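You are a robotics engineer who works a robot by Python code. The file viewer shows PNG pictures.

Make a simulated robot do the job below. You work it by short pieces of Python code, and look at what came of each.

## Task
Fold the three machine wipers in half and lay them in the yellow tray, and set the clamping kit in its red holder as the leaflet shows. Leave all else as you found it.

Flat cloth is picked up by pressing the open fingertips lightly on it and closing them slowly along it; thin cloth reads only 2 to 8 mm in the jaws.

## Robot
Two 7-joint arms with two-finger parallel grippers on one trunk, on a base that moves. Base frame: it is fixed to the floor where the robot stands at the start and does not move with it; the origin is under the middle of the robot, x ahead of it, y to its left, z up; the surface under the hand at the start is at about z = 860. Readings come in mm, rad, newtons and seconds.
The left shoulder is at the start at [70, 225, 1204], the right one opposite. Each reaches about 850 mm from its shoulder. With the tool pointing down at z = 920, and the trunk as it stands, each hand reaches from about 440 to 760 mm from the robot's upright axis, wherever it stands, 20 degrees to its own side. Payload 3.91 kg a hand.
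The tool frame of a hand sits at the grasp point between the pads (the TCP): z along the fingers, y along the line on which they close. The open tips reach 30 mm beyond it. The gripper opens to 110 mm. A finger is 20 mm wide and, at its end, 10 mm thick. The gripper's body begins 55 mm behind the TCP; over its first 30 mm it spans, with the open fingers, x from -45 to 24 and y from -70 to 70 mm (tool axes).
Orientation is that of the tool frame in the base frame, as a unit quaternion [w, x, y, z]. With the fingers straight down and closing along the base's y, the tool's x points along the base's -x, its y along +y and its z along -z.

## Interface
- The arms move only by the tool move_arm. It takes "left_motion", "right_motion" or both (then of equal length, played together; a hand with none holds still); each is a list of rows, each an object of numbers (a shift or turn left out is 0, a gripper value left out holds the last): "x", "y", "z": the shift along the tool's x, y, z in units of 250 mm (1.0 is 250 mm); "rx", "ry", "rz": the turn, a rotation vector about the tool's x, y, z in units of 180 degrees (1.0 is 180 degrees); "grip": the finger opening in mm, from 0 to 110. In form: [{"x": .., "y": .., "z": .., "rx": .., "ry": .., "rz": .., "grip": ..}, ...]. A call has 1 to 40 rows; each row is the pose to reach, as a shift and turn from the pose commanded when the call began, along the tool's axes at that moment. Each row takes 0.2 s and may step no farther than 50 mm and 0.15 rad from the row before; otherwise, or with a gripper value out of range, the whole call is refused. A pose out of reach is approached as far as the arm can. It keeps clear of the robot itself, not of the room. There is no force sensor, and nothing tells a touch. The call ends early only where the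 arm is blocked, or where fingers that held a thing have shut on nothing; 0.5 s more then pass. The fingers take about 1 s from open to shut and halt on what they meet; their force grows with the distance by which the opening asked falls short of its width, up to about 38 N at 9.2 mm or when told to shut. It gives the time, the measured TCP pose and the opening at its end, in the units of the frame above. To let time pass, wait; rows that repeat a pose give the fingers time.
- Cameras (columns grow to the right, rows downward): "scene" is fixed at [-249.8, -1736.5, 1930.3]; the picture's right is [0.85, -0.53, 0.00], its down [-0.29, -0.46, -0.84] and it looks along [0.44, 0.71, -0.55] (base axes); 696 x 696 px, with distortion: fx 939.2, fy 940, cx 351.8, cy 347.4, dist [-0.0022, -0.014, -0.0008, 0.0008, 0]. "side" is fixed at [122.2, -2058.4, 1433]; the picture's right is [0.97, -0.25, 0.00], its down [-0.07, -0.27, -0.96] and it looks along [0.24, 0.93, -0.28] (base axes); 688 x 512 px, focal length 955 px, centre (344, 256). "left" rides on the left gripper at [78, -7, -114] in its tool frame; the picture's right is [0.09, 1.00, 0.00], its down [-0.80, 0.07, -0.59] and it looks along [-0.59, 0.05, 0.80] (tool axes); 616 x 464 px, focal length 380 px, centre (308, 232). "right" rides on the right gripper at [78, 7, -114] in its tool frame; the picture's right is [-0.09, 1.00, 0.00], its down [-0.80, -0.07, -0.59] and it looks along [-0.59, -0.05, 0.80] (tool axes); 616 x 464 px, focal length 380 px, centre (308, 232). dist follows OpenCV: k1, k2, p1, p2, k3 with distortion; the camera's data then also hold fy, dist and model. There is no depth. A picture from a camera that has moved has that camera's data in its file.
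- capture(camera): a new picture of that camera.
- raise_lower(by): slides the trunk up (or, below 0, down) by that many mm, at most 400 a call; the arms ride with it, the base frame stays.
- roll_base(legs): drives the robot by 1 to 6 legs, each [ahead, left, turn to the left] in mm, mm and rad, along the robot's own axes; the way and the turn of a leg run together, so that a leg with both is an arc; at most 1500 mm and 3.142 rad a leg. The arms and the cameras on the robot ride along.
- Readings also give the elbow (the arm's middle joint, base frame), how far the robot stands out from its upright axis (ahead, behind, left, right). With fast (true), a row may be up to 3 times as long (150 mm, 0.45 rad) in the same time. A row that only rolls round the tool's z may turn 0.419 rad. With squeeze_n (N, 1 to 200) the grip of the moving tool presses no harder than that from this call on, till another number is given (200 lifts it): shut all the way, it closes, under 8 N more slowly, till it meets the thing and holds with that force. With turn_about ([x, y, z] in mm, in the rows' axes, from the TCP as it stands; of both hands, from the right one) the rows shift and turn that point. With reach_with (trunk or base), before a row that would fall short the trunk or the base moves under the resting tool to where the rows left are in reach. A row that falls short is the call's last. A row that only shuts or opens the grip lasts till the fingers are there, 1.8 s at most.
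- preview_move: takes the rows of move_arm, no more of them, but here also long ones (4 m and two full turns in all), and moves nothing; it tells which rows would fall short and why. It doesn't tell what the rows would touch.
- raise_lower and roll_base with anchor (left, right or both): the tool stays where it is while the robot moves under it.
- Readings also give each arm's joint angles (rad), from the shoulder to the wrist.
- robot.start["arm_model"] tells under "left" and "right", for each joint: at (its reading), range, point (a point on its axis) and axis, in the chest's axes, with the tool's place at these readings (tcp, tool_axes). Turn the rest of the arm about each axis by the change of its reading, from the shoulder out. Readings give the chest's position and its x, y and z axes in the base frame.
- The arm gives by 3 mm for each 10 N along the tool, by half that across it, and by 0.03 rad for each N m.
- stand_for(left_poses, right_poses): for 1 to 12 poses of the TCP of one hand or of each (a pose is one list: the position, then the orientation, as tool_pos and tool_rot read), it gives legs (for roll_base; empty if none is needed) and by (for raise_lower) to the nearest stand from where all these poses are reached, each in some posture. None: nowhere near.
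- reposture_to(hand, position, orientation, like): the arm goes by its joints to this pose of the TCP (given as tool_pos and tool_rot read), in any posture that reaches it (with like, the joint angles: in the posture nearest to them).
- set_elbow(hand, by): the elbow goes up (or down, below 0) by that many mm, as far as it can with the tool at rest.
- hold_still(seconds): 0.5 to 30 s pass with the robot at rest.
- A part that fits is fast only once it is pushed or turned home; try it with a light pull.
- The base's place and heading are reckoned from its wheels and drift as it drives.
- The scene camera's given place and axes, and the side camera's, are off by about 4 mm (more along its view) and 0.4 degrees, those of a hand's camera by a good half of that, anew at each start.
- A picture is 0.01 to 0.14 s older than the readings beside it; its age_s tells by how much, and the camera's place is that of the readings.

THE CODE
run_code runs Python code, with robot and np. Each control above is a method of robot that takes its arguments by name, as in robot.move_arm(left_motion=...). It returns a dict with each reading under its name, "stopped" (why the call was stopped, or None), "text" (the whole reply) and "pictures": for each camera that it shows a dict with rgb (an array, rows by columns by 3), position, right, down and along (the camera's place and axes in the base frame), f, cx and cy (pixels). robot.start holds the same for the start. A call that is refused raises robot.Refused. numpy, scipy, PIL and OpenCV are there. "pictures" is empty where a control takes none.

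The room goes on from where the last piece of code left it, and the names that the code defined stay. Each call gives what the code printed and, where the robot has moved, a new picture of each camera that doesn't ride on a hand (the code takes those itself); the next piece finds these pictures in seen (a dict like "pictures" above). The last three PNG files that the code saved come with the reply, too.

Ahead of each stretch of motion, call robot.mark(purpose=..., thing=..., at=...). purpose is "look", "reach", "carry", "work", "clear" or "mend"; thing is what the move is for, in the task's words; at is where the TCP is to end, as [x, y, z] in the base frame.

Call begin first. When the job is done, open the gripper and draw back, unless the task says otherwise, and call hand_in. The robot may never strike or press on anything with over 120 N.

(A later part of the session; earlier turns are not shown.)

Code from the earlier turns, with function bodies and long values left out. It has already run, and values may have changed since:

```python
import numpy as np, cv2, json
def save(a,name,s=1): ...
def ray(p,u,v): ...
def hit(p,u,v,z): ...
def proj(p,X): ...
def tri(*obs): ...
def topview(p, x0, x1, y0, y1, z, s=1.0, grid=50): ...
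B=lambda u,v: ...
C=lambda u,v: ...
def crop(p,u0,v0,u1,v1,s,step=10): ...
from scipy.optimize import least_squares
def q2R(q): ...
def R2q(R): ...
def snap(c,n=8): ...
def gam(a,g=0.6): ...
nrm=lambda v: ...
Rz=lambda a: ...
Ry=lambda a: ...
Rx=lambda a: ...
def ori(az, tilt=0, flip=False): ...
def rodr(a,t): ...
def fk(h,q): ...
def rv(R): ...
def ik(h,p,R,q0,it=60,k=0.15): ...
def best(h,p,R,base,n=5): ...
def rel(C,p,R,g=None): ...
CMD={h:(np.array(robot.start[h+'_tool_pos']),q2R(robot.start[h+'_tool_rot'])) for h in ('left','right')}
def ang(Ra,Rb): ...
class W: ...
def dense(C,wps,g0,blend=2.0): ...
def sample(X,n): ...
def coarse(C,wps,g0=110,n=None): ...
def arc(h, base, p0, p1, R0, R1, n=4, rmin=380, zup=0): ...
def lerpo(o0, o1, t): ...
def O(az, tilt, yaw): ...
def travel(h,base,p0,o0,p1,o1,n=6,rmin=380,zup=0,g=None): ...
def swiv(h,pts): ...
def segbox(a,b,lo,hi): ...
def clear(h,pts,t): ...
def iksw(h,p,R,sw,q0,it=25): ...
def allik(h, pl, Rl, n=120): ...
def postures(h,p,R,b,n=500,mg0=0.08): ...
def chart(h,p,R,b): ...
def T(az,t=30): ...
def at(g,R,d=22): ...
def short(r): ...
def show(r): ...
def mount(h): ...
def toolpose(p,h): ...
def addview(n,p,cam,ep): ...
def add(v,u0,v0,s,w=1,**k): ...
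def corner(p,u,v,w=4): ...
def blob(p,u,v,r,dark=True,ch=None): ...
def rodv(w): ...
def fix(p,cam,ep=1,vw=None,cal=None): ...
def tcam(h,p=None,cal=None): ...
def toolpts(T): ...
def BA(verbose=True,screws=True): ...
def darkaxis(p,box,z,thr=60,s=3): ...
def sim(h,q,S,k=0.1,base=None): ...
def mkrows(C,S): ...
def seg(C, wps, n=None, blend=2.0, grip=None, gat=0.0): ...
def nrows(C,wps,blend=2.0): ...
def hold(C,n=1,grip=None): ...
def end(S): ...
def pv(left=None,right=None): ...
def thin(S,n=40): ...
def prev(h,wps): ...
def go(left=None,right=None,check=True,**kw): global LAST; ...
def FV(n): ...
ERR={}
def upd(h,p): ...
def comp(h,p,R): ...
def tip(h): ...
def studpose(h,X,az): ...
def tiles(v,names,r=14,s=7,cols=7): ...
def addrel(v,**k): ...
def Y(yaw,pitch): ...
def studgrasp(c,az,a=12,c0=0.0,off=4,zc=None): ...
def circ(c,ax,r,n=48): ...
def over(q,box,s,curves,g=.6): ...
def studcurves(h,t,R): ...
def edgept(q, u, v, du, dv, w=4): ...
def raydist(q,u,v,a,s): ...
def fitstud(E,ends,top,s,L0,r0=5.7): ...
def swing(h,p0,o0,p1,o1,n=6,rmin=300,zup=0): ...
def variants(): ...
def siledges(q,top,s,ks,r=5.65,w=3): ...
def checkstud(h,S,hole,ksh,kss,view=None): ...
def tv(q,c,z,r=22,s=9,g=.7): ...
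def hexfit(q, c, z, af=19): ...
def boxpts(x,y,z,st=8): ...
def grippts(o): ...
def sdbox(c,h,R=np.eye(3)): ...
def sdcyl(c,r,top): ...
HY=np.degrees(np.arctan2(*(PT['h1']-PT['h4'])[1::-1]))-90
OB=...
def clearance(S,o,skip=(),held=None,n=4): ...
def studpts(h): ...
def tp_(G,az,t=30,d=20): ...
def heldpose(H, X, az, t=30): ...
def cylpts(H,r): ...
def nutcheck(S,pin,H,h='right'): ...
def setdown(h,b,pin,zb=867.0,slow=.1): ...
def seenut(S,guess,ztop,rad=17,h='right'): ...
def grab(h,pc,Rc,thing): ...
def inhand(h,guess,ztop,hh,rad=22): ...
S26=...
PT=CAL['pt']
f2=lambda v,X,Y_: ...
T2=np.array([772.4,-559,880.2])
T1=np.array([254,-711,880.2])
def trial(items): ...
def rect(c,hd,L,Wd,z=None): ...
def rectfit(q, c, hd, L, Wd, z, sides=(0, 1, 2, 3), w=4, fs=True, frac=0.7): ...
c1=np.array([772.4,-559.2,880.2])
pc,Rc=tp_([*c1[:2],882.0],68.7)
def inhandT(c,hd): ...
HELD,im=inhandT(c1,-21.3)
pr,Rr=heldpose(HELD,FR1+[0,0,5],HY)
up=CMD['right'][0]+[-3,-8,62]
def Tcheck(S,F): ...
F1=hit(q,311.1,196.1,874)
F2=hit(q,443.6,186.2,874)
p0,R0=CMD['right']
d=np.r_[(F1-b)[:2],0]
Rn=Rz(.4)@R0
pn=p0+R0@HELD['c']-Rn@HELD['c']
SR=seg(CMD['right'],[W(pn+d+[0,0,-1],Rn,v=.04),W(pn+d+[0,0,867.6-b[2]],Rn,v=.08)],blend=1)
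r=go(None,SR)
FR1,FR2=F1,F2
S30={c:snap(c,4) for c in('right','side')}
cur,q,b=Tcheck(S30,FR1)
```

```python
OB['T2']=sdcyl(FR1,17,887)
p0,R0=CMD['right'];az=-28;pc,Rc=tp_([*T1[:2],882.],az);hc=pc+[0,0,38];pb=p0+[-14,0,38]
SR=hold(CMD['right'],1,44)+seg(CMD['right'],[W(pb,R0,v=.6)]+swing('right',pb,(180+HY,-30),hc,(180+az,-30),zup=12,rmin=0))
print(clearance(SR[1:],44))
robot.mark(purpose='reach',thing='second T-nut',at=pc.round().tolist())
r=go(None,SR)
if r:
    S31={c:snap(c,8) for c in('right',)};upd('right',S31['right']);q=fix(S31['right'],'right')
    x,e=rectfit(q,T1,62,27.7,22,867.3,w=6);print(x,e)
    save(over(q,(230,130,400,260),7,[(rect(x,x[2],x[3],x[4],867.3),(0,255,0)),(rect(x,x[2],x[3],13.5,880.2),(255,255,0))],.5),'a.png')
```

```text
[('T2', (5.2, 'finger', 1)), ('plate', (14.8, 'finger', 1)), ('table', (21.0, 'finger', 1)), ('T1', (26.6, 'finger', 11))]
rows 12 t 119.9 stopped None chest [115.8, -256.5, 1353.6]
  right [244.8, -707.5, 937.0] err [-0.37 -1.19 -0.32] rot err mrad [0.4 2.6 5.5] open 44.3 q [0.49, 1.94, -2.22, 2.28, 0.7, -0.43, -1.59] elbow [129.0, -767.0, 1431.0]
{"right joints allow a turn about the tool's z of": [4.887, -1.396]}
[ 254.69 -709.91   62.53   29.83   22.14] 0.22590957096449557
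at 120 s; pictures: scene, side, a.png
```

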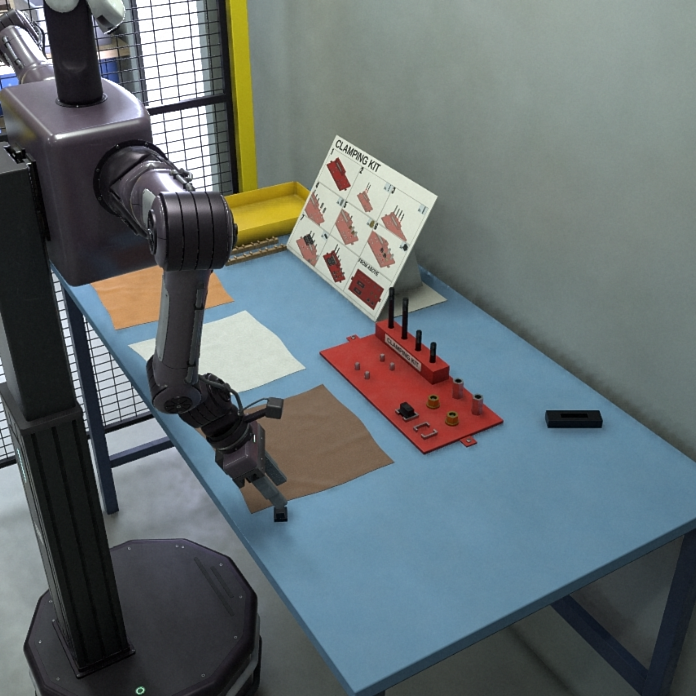

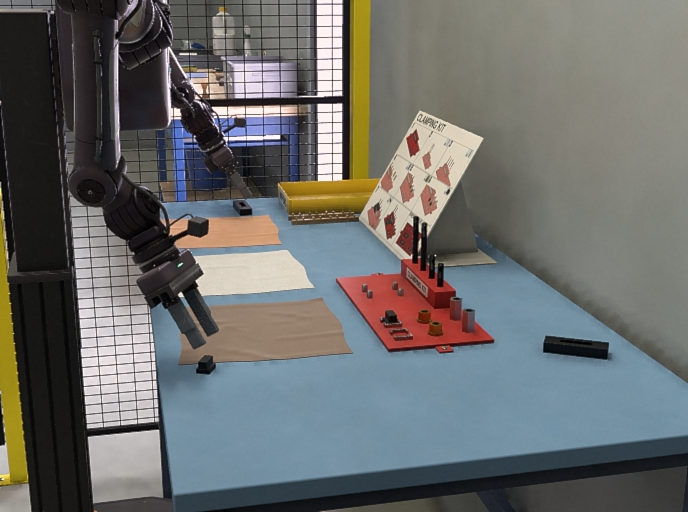

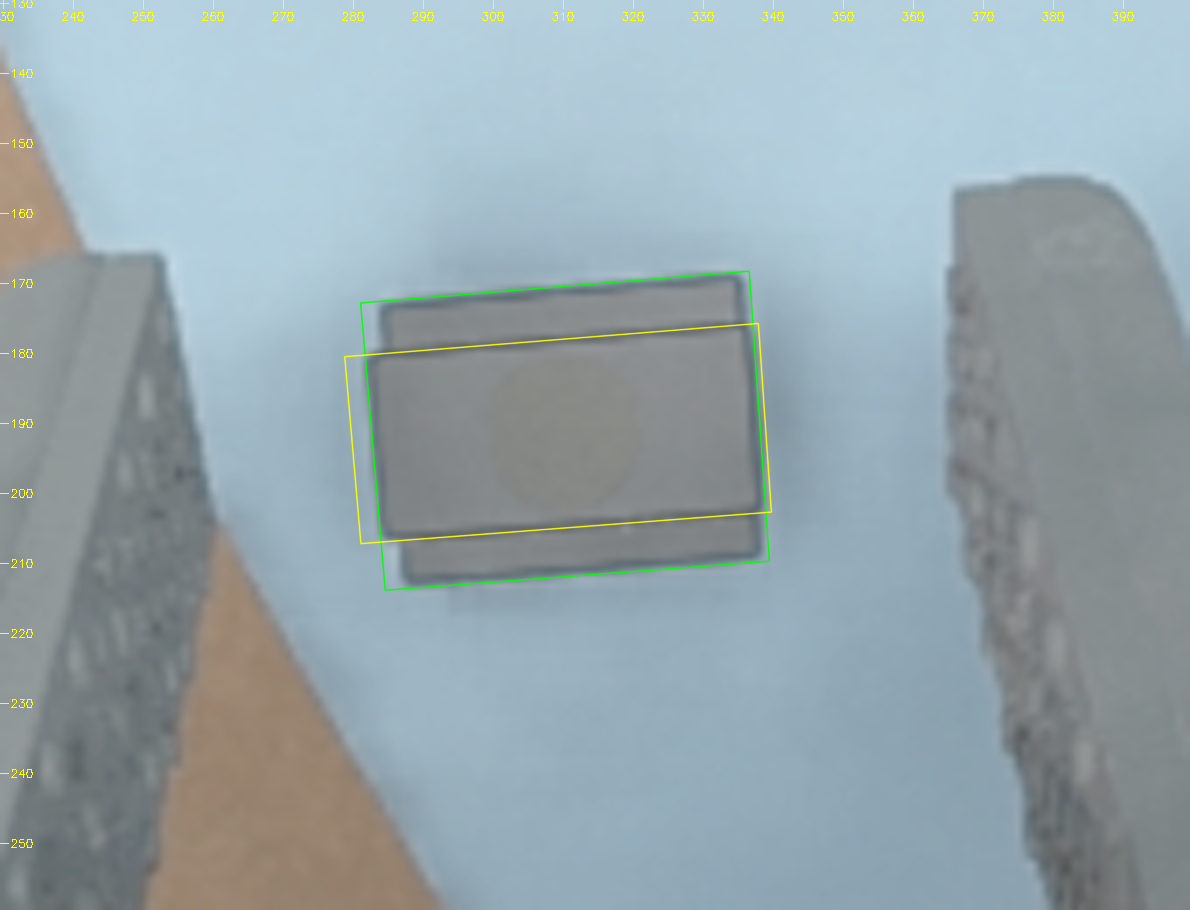

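```python
c1=np.array([254.5,-710.3,880.2]);pc,Rc=tp_([*c1[:2],882.0],-27.5)
r=grab('right',pc,Rc,'second T-nut');assert 25<r['right_opening']<29
HELD,im=inhandT(c1,62.5)
FR2=np.array([578.5,-664.1,874])
pr,Rr=heldpose(HELD,FR2+[0,0,4],HY);up=CMD['right'][0]+[6,0,40]
SR=seg(CMD['right'],[W(up,CMD['right'][1],v=.6),W(pr+[-30,-4,22],Rr),W(pr,Rr,v=.4)])
print(clearance(SR[2:],27,skip=('T1',),held=cylpts(HELD,17.5),n=6))
robot.mark(purpose='carry',thing='second T-nut',at=pr.round().tolist())
r=go(None,SR)
if r:
    S32={c:snap(c,6) for c in('right',)};cur,q,b=Tcheck(S32,FR2);save(over(q,(140,125,380,260),6,cur,.7),'a.png')
```

```text
rows 6 t 122.2 stopped None chest [116.1, -256.4, 1354.4]
  right [247.1, -706.2, 898.3] err [ 0.49 -1.32 -0.83] rot err mrad [0.1 0.3 1.1] open 27.2 q [0.37, 1.74, -2.15, 2.15, 0.8, -0.5, -1.53] elbow [161.0, -781.0, 1383.0]
{"right joints allow a turn about the tool's z of": [4.538, -1.396]}
fit [ 254.24 -710.16   62.51   27.5    22.13] 0.03815990290824627
{'c': array([-1.7 ,  0.  , 20.69]), 'up': array([ 0.5 ,  0.  , -0.86]), 'h': 19.9, 'ax': array([-0., -1., -0.])}
[('plate', (11.5, 'held', 10)), ('table', (17.7, 'held', 10)), ('T2', (18.7, 'finger', 10)), ('fn2', (29.0, 'held', 10)), ('fp2', (37.0, 'held', 10)), ('fn1', (44.4, 'finger', 10))]
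rows 12 t 125.1 stopped None chest [117.6, -256.7, 1354.4]
  right [570.3, -664.5, 915.6] err [ 0.72 -0.57 -1.04] rot err mrad [-1.2  0.4  1.4] open 27.2 q [0.67, 1.43, -1.34, 1.82, -0.4, -0.38, -1.44] elbow [225.0, -777.0, 1310.0]
{"right joints allow a turn about the tool's z of": [4.363, -1.571]}
bottom [ 578.46 -664.49  877.5 ] frame [ 578.5 -664.1  874. ] diff [0.04 0.39] heading 89.2047458426277 want 88.94675706794679
at 125 s; pictures: scene, side, a.png
```

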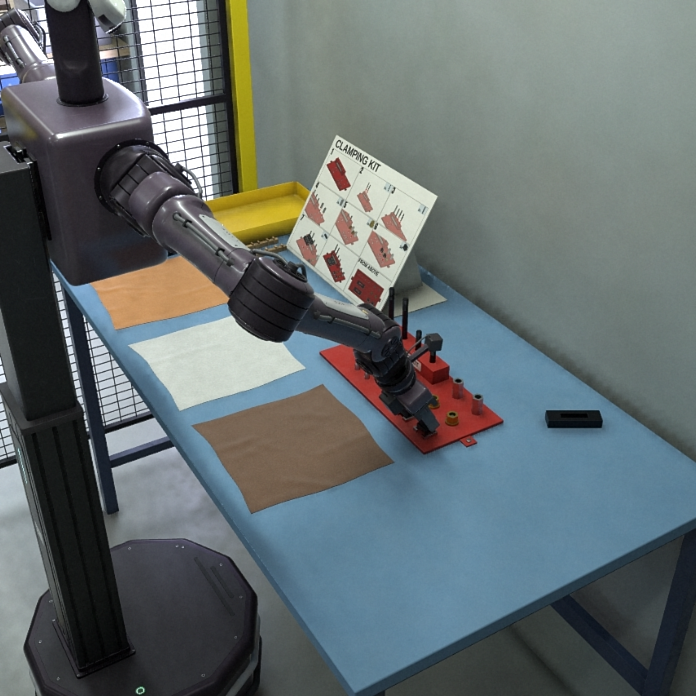

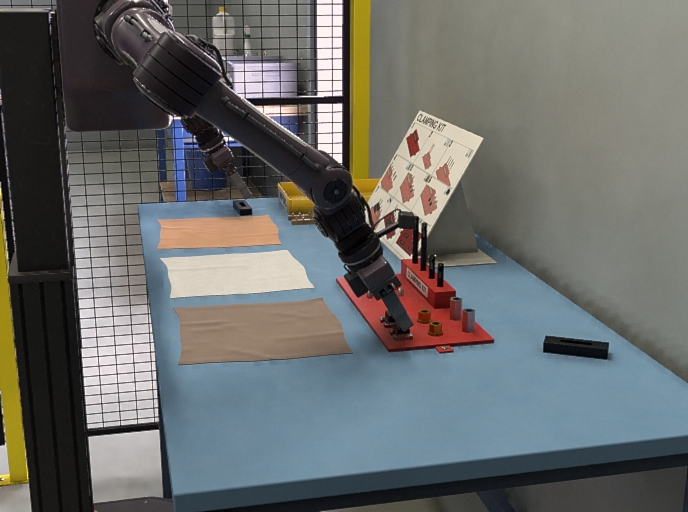

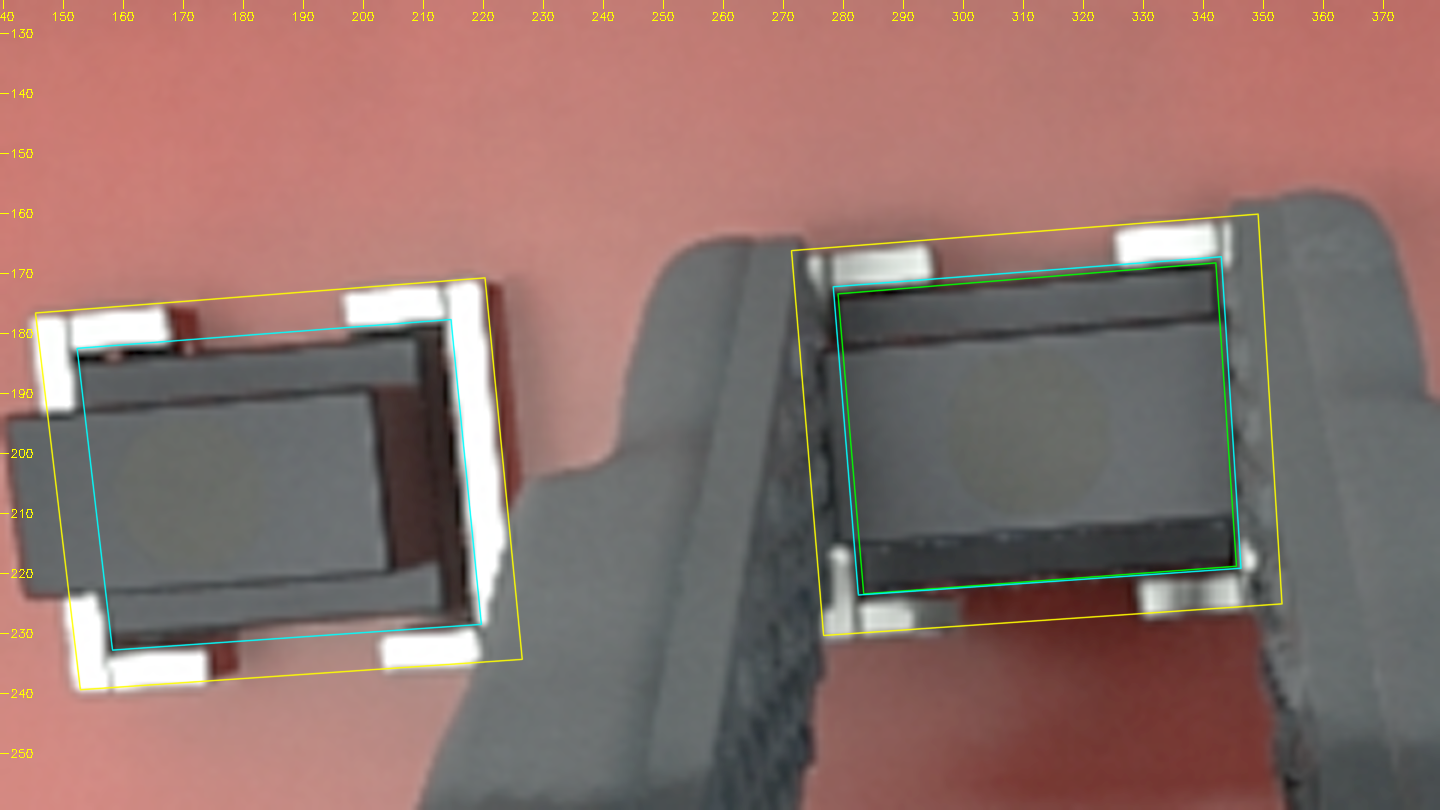

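```python
sl=snap('left',6);upd('left',sl);ql=fix(sl,'left');x,e=rectfit(ql,np.array([458.5,291.5]),92.3,100,31,878.4);xs,e2=rectfit(ql,x,x[2],51,13.5,878.4);print(x,e,xs,e2,ERR['left'][0])
CL1=x.copy()
pk,Rk=tp_([x[0],x[1],878.5],x[2]-90);p,R_=comp('left',pk,Rk)
p0,R0=CMD['right']
SR=seg(CMD['right'],[W(p0+[-.1,0,-3],R0,v=.06),W(p0+[-.1,0,867.4-b[2]],R0,v=.08)],blend=1)
SL=seg(CMD['left'],[W(p+[0,0,18],R_,v=.4),W(p,R_,v=.2)])
robot.mark(purpose='carry',thing='second T-nut into its frame; the other hand takes a clamp',at=end(SR)[0].round().tolist())
r=go(SL+hold(end(SL),1,0),SR)
S33={c:snap(c,5) for c in('right','left')};cur,q,b=Tcheck(S33,FR2);save(over(q,(140,125,380,260),5,cur,.7),'a.png')
t,R=upd('left',S33['left']);ql=fix(S33['left'],'left');xs,e2=rectfit(ql,x,x[2],xs[3],xs[4],878.4);print(xs,e2)
HL=dict(c=R.T@(np.array([xs[0],xs[1],878.4])-t),up=R.T@[0,0,1],h=18.1,ax=R.T@(Rz(xs[2])@[1,0,0]));print(HL)
save(over(ql,(140,110,480,260),4,[(rect(xs,xs[2],xs[3],xs[4],878.4),(0,255,0)),(rect(xs,xs[2],x[3],x[4],878.4),(255,255,0))],.7),'b.png')
```

```text
[458.86 293.52  92.73  98.84  31.72] 0.18301144312547923 [458.34 293.58  92.55  51.14  13.15] 0.154403519330563 [-0.3  -0.73 -0.32]
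rows 7 t 127.8 stopped None chest [117.5, -256.8, 1354.5]
  left [449.6, 292.4, 896.9] err [ 0.43 -1.37  0.76] rot err mrad [-0.8 -2.4 -0.4] open 99.5 q [0.03, 1.73, -1.16, 1.71, 0.09, -0.03, -1.47] elbow [192.0, 267.0, 1384.1]
  right [569.3, -664.9, 906.2] err [-0.18 -0.97 -0.34] rot err mrad [-0.7  0.4 -0.6] open 27.2 q [0.65, 1.42, -1.35, 1.8, -0.37, -0.38, -1.46] elbow [227.0, -776.0, 1305.0]
{"left joints allow a turn about the tool's z of": [1.571, -4.538], "right joints allow a turn about the tool's z of": [4.538, -1.571]}
bottom [ 577.38 -664.76  868.19] frame [ 578.5 -664.1  874. ] diff [1.12 0.66] heading 89.19446126070476 want 88.94675706794679
[458.46 293.7   92.54  50.98  13.19] 0.11430375592682965
{'c': array([-1.05, -0.12, 19.89]), 'up': array([ 0.5 , -0.  , -0.87]), 'h': 18.1, 'ax': array([-0., -1.,  0.])}
at 128 s; pictures: scene, side, a.png, b.png
```

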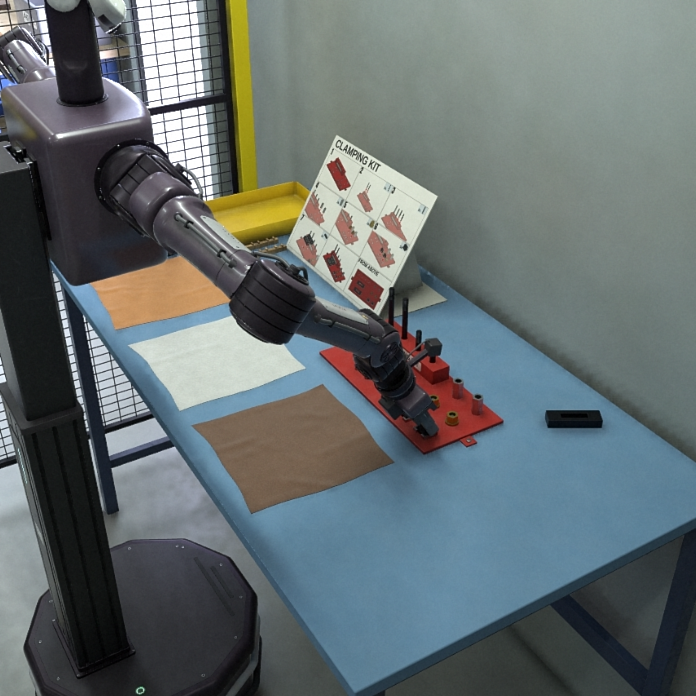

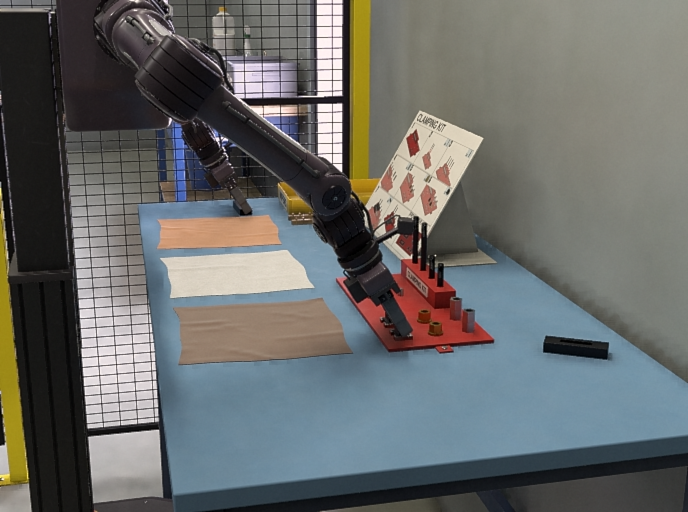

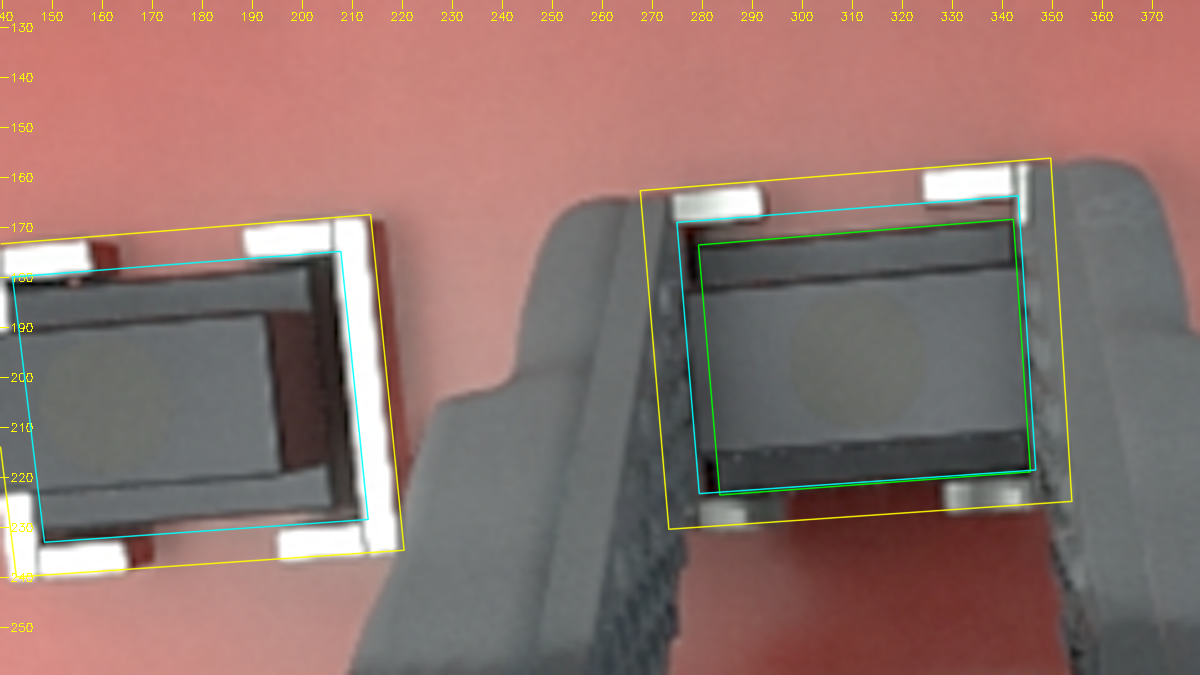

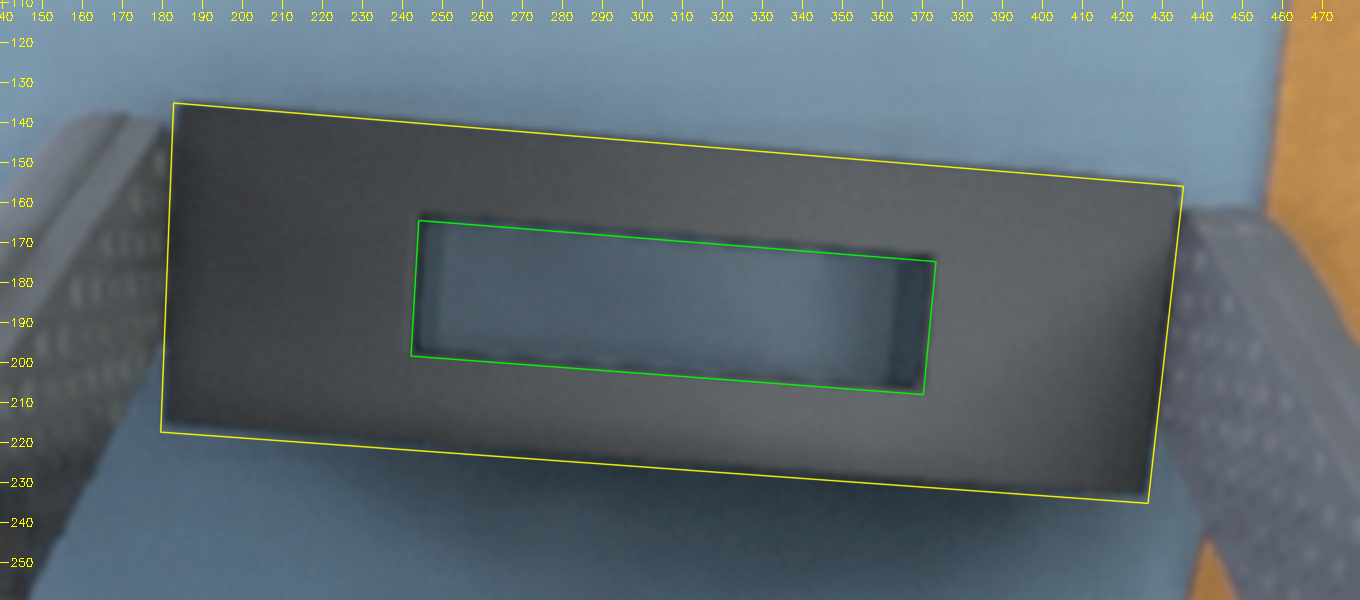

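```python
OB['T1']=sdcyl(FR2,17,887)
CR=(PT['cr1']+PT['cr2'])/2;CF=(PT['cf1']+PT['cf2'])/2;print(CR,CF)
def clamppts(H):
    ax=H['ax'];sd_=np.cross(H['up'],ax);return H['c']+boxpts((-50,50),(-16,16),(-18,0),8)@np.array([ax,sd_,H['up']])
pl,Rl=heldpose(HL,CR+[0,0,7],HY);up=CMD['left'][0]+[0,-8,55]
wl=[W(up,CMD['left'][1],v=.5),W((545,-30,975),Y(180,-30)),W(pl+[-22,45,25],Rl),W(pl,Rl,v=.4)]
SL=seg(CMD['left'],wl,blend=2.5);print(len(SL),clearance(SL[3:],100,skip=('cl1',),held=clamppts(HL),n=6))
print('left',pv(SL+seg(end(SL),[W(pl-[0,0,22],Rl)])))
C2=np.array([834,-778,878.4]);p0,R0=CMD['right'];pb=p0+[0,-5,45]
for t_ in(30,35,40,45):
    pc,Rc=tp_([*C2[:2],878],-31,t_);hc=pc+[0,0,40]
    w=[W(pb,R0,v=.6),W((690,-735,975),Y(163,-(30+t_)/2)),W(hc,Rc),W(pc,Rc),W(hc,Rc)]
    out=[]
    for azp in(89,-91):
        pr,Rr=tp_([*CF[:2],885],azp,t_);hr=pr+[0,0,35]
        out.append(prev('right',w+swing('right',hc,(149,-t_),hr,(180+azp,-t_),zup=45,rmin=0)+[W(pr,Rr)])[:130])
    print(t_,out)
```

```text
[ 640.88 -444.98  881.9 ] [ 582.02 -444.18  881.82]
24 [('cr1', (7.1, 'held', 21)), ('cr2', (7.2, 'held', 21)), ('block', (21.3, 'held', 21)), ('plate', (22.5, 'held', 21)), ('table', (28.7, 'held', 21)), ('cf1', (33.0, 'held', 18))]
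left left hand would fall short: row 24, 25, 26, 27 (row 24: the arm would meet the robot's body; short by 5.0 mm and 0.0 rad; no clear posture reaches the last pose from here; it does with the base 100.0 mm ahead and 0.0 to the left; it does with the tool turned by [0.0, -0.262, 0.0] rad about the base axes; with reach_with the robot looks for a place from which the rows are in reach)
30 ['right hand would fall short: row 10 (row 10: the arm is stretched; short by 7.0 mm and 0.0 rad; another posture of the arm reaches', 'right hand would fall short: row 10 (row 10: the arm is stretched; short by 20.0 mm and 0.017 rad; another posture of the arm reac']
35 ['OK', 'OK']
40 ['OK', 'OK']
45 ['OK', 'OK']
at 128 s; pictures: scene, side
```

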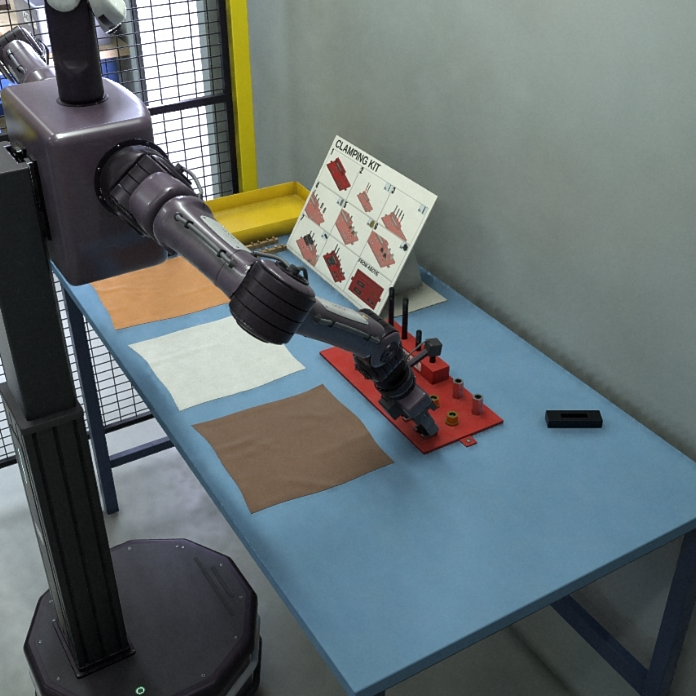

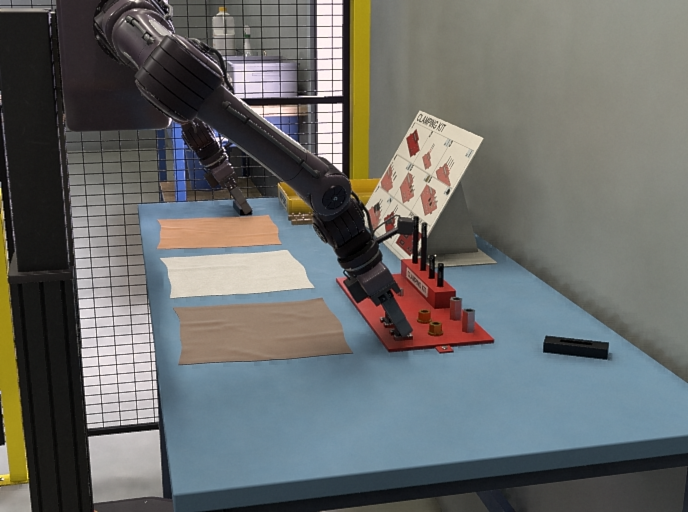

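```python
def tipat(X,R): return np.array(X,float)-30*R[:,2]
def lean(yaw,az,t): return O(az,t,yaw)
yc=-555
tk=[('left','rear',pl,Rl),('right','cl2',*tp_([*C2[:2],878],-31,30)),('right','front89',*tp_([*CF[:2],900],89,30)),('right','front-91',*tp_([*CF[:2],900],-91,30)),
('left','brown',(358,yc+105,890),Y(270,0)),('left','brown up',(380,yc+105,1060),Y(270,0)),('right','brown',(358,yc-105,890),Y(90,0)),('right','brown up',(380,yc-105,1060),Y(90,0))]
stands=[(116,-450,150),(116,-550,150),(80,-550,150),(80,-550,220),(116,-550,220),(40,-550,150)]
print(' '*16,*['%-18s'%str(b).replace(' ','') for b in stands])
for h,n,p,R in tk: print('%-6s%-10s'%(h,n),*['|%-15s| '%chart(h,p,R,b) for b in stands])
tk=[]
for t_ in(0,25):
    for nme,y,z in(('hi',365,1005),('lo',228,868)):
        R=lean(180,0,t_);tk.append(('left','%s %d'%(nme,t_),tipat((817,y,z),R),R))
        R=lean(0,0,t_);tk.append(('right','%s %d'%(nme,t_),tipat((607,y,z),R),R))
R=lean(0,60,25);tk.append(('right','hi side',tipat((607,365,1005),R),R))
tk+=[('left','orange',(368,210,890),Y(270,0)),('right','orange',(368,0,890),Y(90,0))]
stands=[(120,100,150,0),(120,100,220,0),(150,100,150,0),(120,100,150,12),(120,100,220,12),(150,100,100,12),(80,130,150,0)]
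print(' '*16,*['%-18s'%str(b).replace(' ','') for b in stands])
for h,n,p,R in tk: print('%-6s%-10s'%(h,n),*['|%-15s| '%chart(h,p,R,b) for b in stands])
for t_ in(0,25,35):
    Lp=[[*tipat((817,y,z),lean(180,0,t_)),*R2q(lean(180,0,t_))] for y,z in((365,1005),(228,868))]
    Rp=[[*tipat((607,y,z),lean(0,0,min(t_,10))),*R2q(lean(0,0,min(t_,10)))] for y,z in((365,1005),(228,868))]
    print(t_,robot.stand_for(left_poses=[[float(a) for a in p] for p in Lp],right_poses=[[float(a) for a in p] for p in Rp])['text'])
s_=fix(S26['scene'],'scene');save(crop(s_,50,270,200,560,4,20),'a.png')
```

```text
(116,-450,150)     (116,-550,150)     (80,-550,150)      (80,-550,220)      (116,-550,220)     (40,-550,150)     
left  rear       |c##########.   |  |###########    |  |###########    |  |#.#########    |  |#.#########    |  |###########    | 
right cl2        |###########.   |  |.##########.   |  |               |  |               |  |               |  |               | 
right front89    |  .########    |  |c.#########.   |  |c #########.   |  |##..#######    |  |## ########    |  |## ########.   | 
right front-91   | ....          |  |               |  |               |  |               |  |               |  |               | 
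left  brown      |###.  #####.   |  |###   ####.    |  |###.  ####.    |  |##########.    |  |##########     |  |####  #####    | 
left  brown up   |       .#####. |  |       ......  |  |        ####.  |  |....   ####.   |  |###.   ####.   |  |       .####   | 
right brown      |.#   .####     |  |###   ####.    |  |###   ####.    |  |##########.    |  |##########     |  |###.  #####    | 
right brown up   |               |  |        .....  |  |        ####   |  |....   ####.   |  |###.   ####.   |  |       .####   | 
                 (120,100,150,0)    (120,100,220,0)    (150,100,150,0)    (120,100,150,12)   (120,100,220,12)   (150,100,100,12)   (80,130,150,0)    
left  hi 0       | ####       .  |  | ##        #.. |  |####      #. ##|  |               |  |               |  | ###        .  |  |               | 
right hi 0       |               |  |               |  |               |  |               |  |               |  |               |  |               | 
left  lo 0       |               |  |               |  |               |  |               |  |               |  |               |  |               | 
right lo 0       | .....         |  | ..            |  | .######..     |  | ##..####...   |  |c#########     |  |c##.  .#. ##   |  | ##..          | 
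left  hi 25      |###########    |  |###########    |  |###########    |  |###########.   |  |###########.   |  |###########.   |  |###########.   | 
right hi 25      |               |  |               |  |               |  |  ##....       |  |  .##..        |  |  ###          |  |               | 
left  lo 25      |###########.   |  |###########    |  |###########.   |  | .##  #.     ..|  |               |  |.##########.   |  |#######    .  #| 
right lo 25      | c#######      |  | c#######.     |  |.c######       |  |c####### ##.   |  |c########..    |  |   #    ####   |  | c#######.     | 
right hi side    |  ..#####      |  | ...###..      |  |  .#####...    |  | ####### ###.  |  |.#######..##   |  |..  .#. .###.  |  | ..######..    | 
left  orange     |###   ####.    |  |##########.    |  |###   ####.    |  |###.  #####    |  |##########.    |  |####. .####.   |  |###.  #####    | 
right orange     |###   ####.    |  |##########     |  |###   ####.    |  |.#   .####     |  |##########     |  |#BB.  .###.    |  |###   ####.    | 
0 legs: None
by: None
25 legs: None
by: None
35 legs: None
by: None
at 128 s; pictures: scene, side, a.png
```

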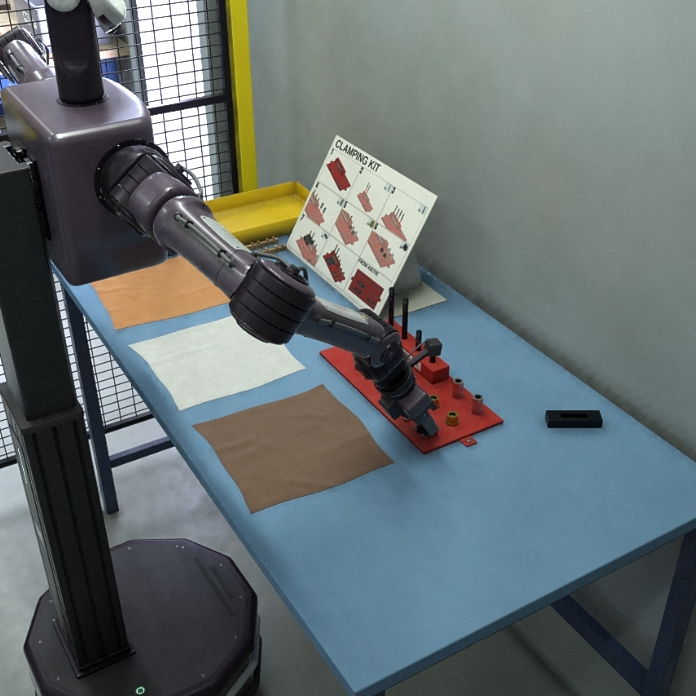

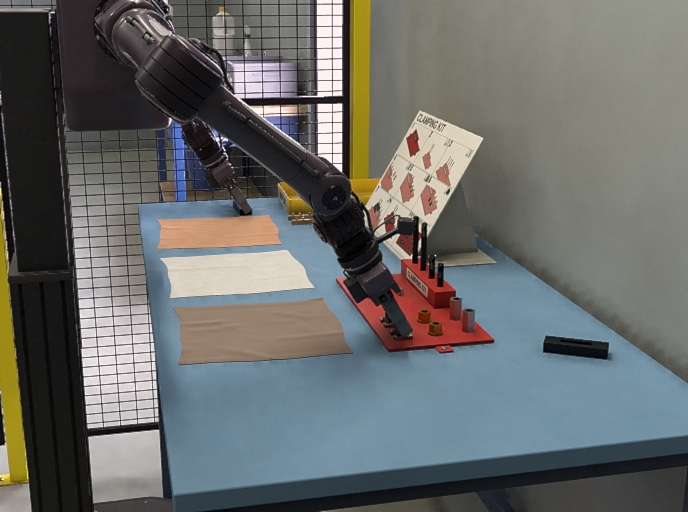

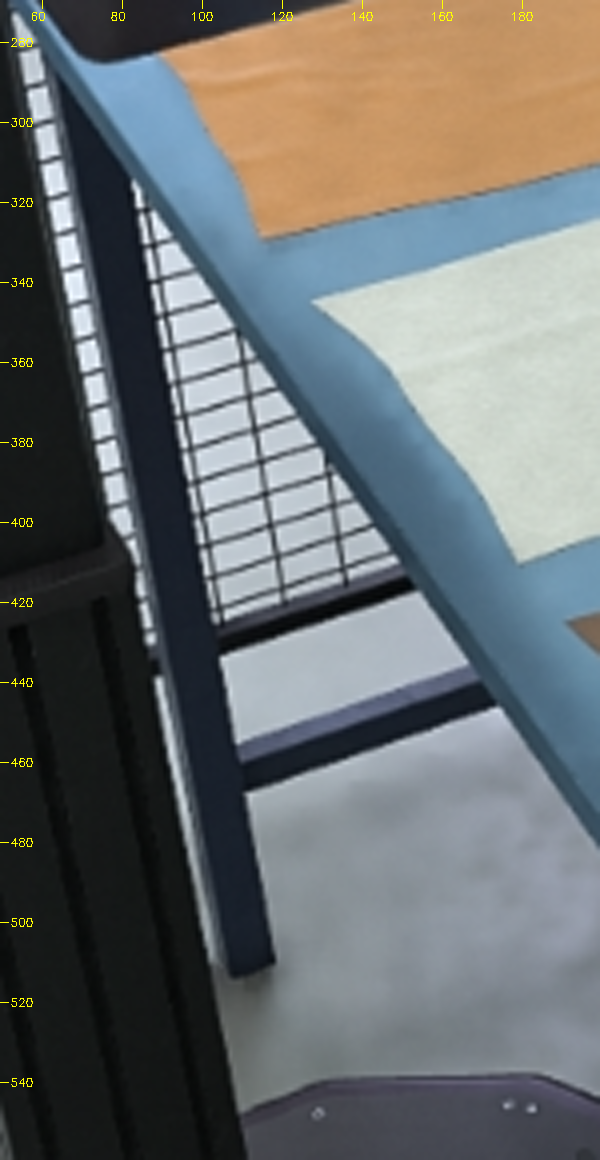

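```python
print('leg',hit(s_,106.5,513.5,0),hit(s_,118,510.5,0))
p0,R0=CMD['right']
SR=hold(CMD['right'],1,46)+seg(CMD['right'],[W(p0+[-3,0,45],R0,v=.5),W((625,-640,1000),Y(168,-30))])
up=CMD['left'][0]+[0,-8,55]
SL=hold(CMD['left'])+seg(CMD['left'],[W(up,CMD['left'][1],v=.5),W((575,-50,965),Rl)],blend=2.5)
print(clearance(SR[1:],46),clearance(SL[3:],100,skip=('cl1',),held=clamppts(HL)))
robot.mark(purpose='carry',thing='clamp; the other hand lets go of the T-nut',at=pl.round().tolist())
r=go(SL,SR);assert r and r['stopped'] is None
before={h:toolpose(snap(h,1),h) for h in CMD};E0={h:(before[h][0]-CMD[h][0]) for h in CMD}
r=robot.roll_base(legs=[[0,-295,0]]);show(r);LAST=r
S34={c:snap(c,8) for c in('left','right')}
for h in CMD:
    t,R=toolpose(S34[h],h);print(h,t-before[h][0],1000*rv(R@before[h][1].T));CMD[h]=(t-E0[h],R);upd(h,S34[h])
save(gam(crop(S34['left'],0,0,616,330,2,20),.8),'a.png');save(gam(crop(S34['right'],0,0,616,330,2,20),.8),'b.png')
```

```text
leg [224.15 395.85   0.  ] [257.66 390.11   0.  ]
[('T1', (7.0, 'finger', 1)), ('T2', (9.2, 'finger', 1)), ('plate', (14.0, 'finger', 1)), ('table', (20.2, 'finger', 1))] [('table', (36.7, 'held', 1)), ('tray', (43.5, 'held', 5)), ('strips', (44.6, 'held', 7)), ('leaflet', (128.1, 'held', 11))]
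rows 14 t 132.5 stopped None chest [119.2, -257.6, 1354.1]
  left [575.0, -51.1, 965.2] err [-0.  -1.1  0.2] rot err mrad [1.9 0.4 1. ] open 99.5 q [0.4, 0.96, -0.79, 2.05, -0.96, -0.94, -1.21] elbow [269.0, 206.0, 1191.0]
  right [625.9, -640.4, 998.9] err [ 0.9 -0.4 -1.1] rot err mrad [-1.5  3.1 -0.6] open 46.3 q [0.93, 1.34, -1.25, 1.86, -0.84, -0.52, -1.07] elbow [258.0, -770.1, 1307.0]
{"left joints allow a turn about the tool's z of": [1.92, -5.934], "right joints allow a turn about the tool's z of": [4.189, -1.92]}
t 135.2 stopped None base [113.0, -562.4, 0.004] chest [118.5, -560.3, 1354.1]
  left [573.0, -351.1, 965.8] [-0.001, 0.966, -0.008, 0.259] open 99.5 q [0.4, 0.96, -0.79, 2.05, -0.96, -0.94, -1.21] elbow [266.0, -95.0, 1191.0]
  right [627.0, -940.7, 998.5] [0.027, 0.961, -0.098, 0.257] open 46.3 q [0.93, 1.34, -1.25, 1.86, -0.84, -0.52, -1.07] elbow [260.0, -1071.0, 1307.0]
left [  -1.86 -299.78    0.69] [ 1.21 -0.07  4.36]
right [   1.06 -300.15   -0.49] [ 0.7  -0.01  4.5 ]
at 135 s; pictures: scene, side, a.png, b.png
```

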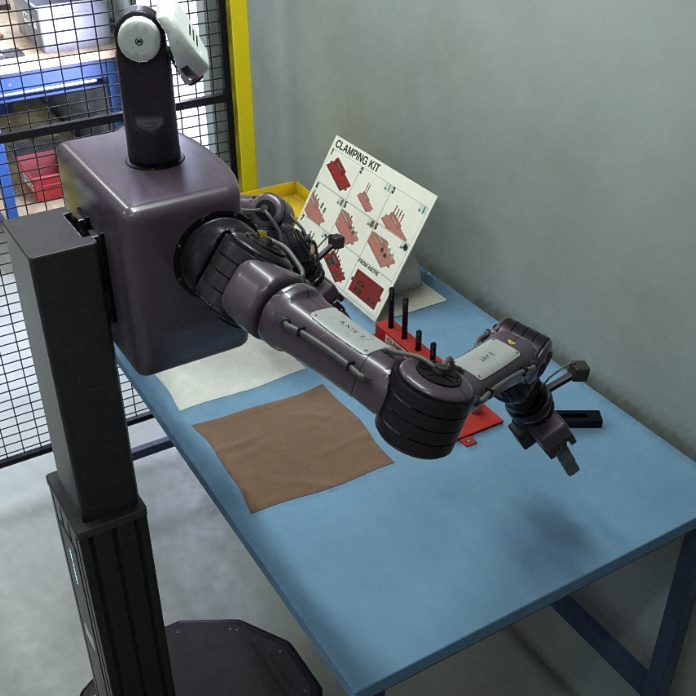

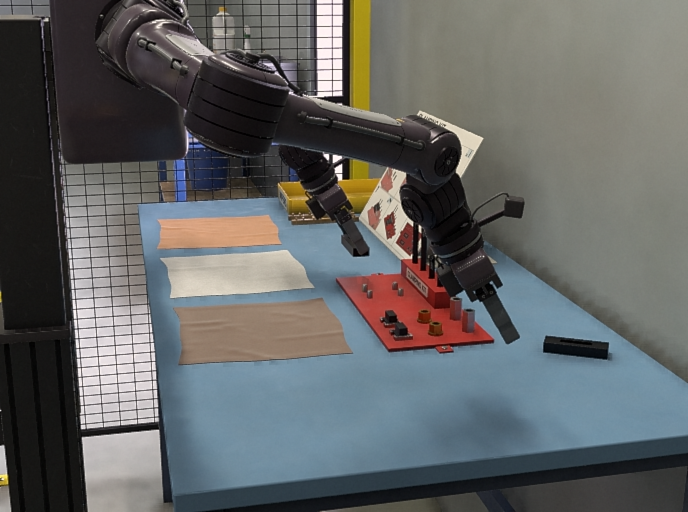

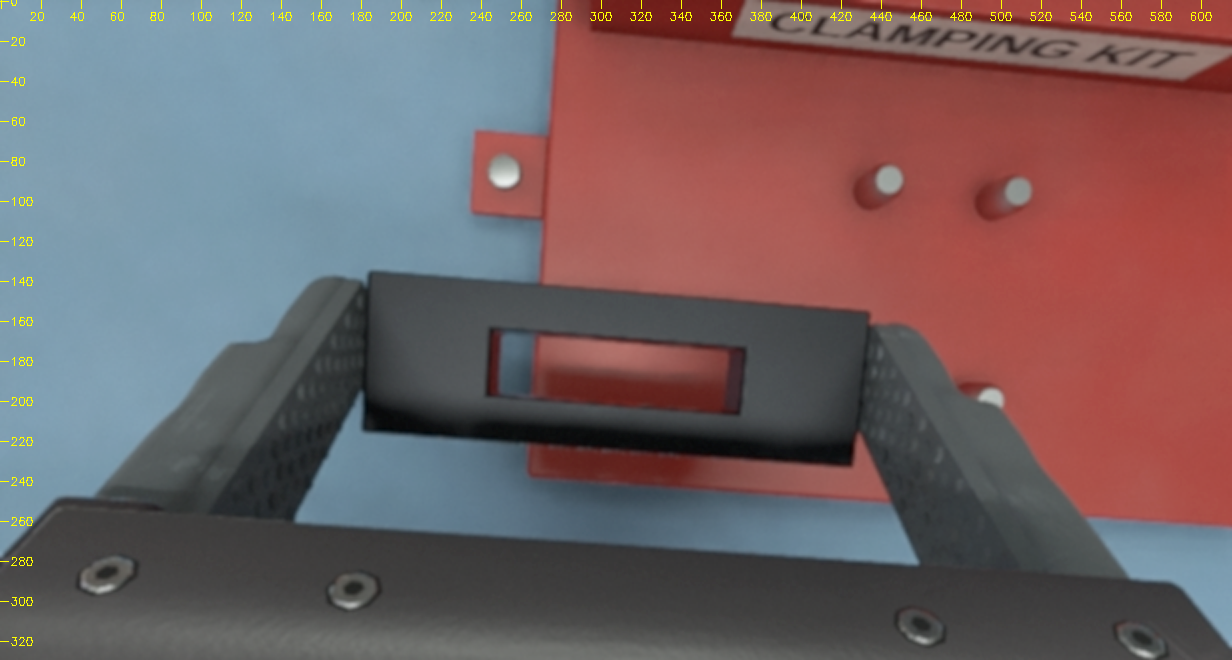

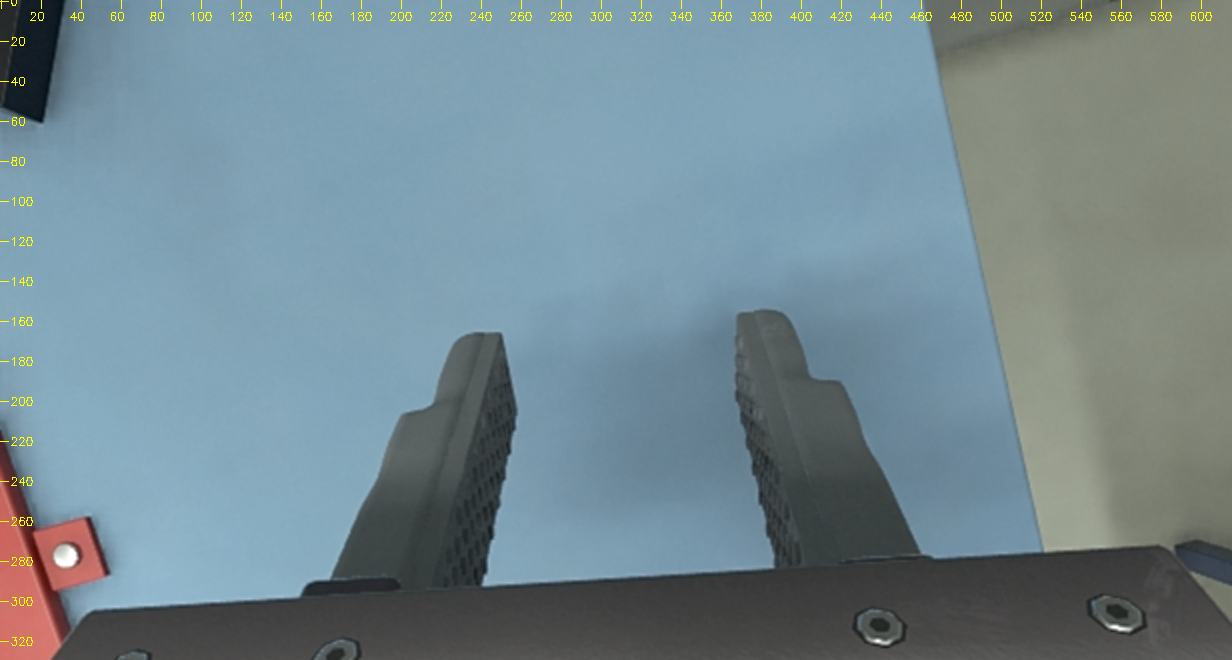

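```python
BASE=np.array([115.5,-558.3,150])
ql=fix(S34['left'],'left');qr=fix(S34['right'],'right');pairs=[]
for q,s,n,u,v,rad in((ql,S34['left'],'s1',252,85,11),(ql,S34['left'],'cr1',444,89.5,9),(ql,S34['left'],'cr2',508.5,95,9),(qr,S34['right'],'s2',32.5,277,9)):
    X=hit(q,*blob(s,u,v,rad,False,ch=2),PT[n][2]);pairs.append((PT[n],X));print(n,X-PT[n])
def rigid(pairs):
    A_=np.array([a[:2] for a,b in pairs]);B_=np.array([b[:2] for a,b in pairs]);a0,b0=A_.mean(0),B_.mean(0);Hm=(A_-a0).T@(B_-b0)
    th=np.degrees(np.arctan2(Hm[0,1]-Hm[1,0],Hm[0,0]+Hm[1,1]));return th,np.r_[b0-(Rz(th)[:2,:2]@a0),0]
DR=rigid(pairs);w2t=lambda X:Rz(DR[0])@np.array(X,float)+DR[1];print(DR,[w2t(a)-b for a,b in pairs])
pl,Rl=heldpose(HL,w2t(CR)+[0,0,7],HY+DR[0])
SL=seg(CMD['left'],[W(pl+[-10,12,20],Rl),W(pl,Rl,v=.35)])
pc,Rc=tp_(w2t([*C2[:2],878]),-31,32);hc=pc+[0,0,40]
SR=seg(CMD['right'],[W(hc+[-20,-20,20],Rc),W(hc,Rc,v=.7)],grip=55)
robot.mark(purpose='carry',thing='clamp to the rear pins; the other hand reaches for the second clamp',at=pl.round().tolist())
print(pv(None,SR+seg(end(SR),[W(pc,Rc)])))
r=go(SL,SR)
if r:
    S35={c:snap(c,8) for c in('left','right','side')}
    t,R=upd('left',S35['left']);ql=fix(S35['left'],'left');c=t+R@HL['c'];a=R@HL['ax'];hd=np.degrees(np.arctan2(a[1],a[0]))
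    xs,e=rectfit(ql,c,hd,51,13.2,c[2]);print(c,hd,xs,e)
    save(over(ql,(170,120,450,250),5,[(rect(c,hd,51,13.2),(0,255,0)),(rect(c,hd,99,31.7),(0,255,0)),(rect(c-[0,0,18],hd,51,13.2),(0,255,255))]+[(circ(w2t(PT[n]),[0,0,1],3.7),(255,255,0)) for n in('cr1','cr2')],.7),'a.png')
    upd('right',S35['right']);qr=fix(S35['right'],'right');x,e=rectfit(qr,w2t(C2),-31,99,31.7,878.4,sides=(0,2,3),w=6,fs=False,frac=.5);xs2,e2=rectfit(qr,x,x[2],51,13.2,878.4);print(x,e,xs2,e2)
    save(over(qr,(200,50,420,300),3,[(rect(x,x[2],x[3],x[4],878.4),(0,255,0)),(rect(xs2,xs2[2],xs2[3],xs2[4],878.4),(255,255,0))],.7),'b.png')
```

```text
s1 [-1.92  1.64  0.  ]
cr1 [-0.72  1.62  0.  ]
cr2 [-0.73  1.37  0.  ]
s2 [-0.54  2.13  0.  ]
(np.float64(0.15492948244615806), array([-2.28, -0.04,  0.  ])) [array([0.5 , 0.05, 0.  ]), array([-0.41,  0.07,  0.  ]), array([-0.3 ,  0.32,  0.  ]), array([ 0.21, -0.45,  0.  ])]
OK
rows 9 t 138.1 stopped None chest [120.6, -558.6, 1354.1]
  left [630.7, -444.8, 924.8] err [-0.06 -1.48  0.05] rot err mrad [1.3 0.4 0.2] open 99.5 q [0.56, 0.61, -0.98, 1.72, -0.81, -1.07, -1.35] elbow [328.0, -174.0, 1145.0]
  right [825.2, -770.5, 934.9] err [ 0.46 -0.18 -0.06] rot err mrad [ 0.4 -5.6 -2. ] open 55.3 q [1.11, 0.31, -1.28, 0.76, -0.82, -0.78, -0.97] elbow [449.0, -855.0, 1230.0]
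{"left joints allow a turn about the tool's z of": [2.793, -4.189], "right joints allow a turn about the tool's z of": [5.411, -2.967]}
[ 639.66 -444.17  906.29] 89.26230562944995 [ 639.66 -444.03   89.42   50.91   12.62] 0.19226463704265206
[ 833.34 -777.28  -31.7    99.     31.75] 0.098401967896394 [ 832.9  -777.44  -31.02   51.37   12.92] 0.26492482380196425
at 138 s; pictures: scene, side, a.png, b.png
```

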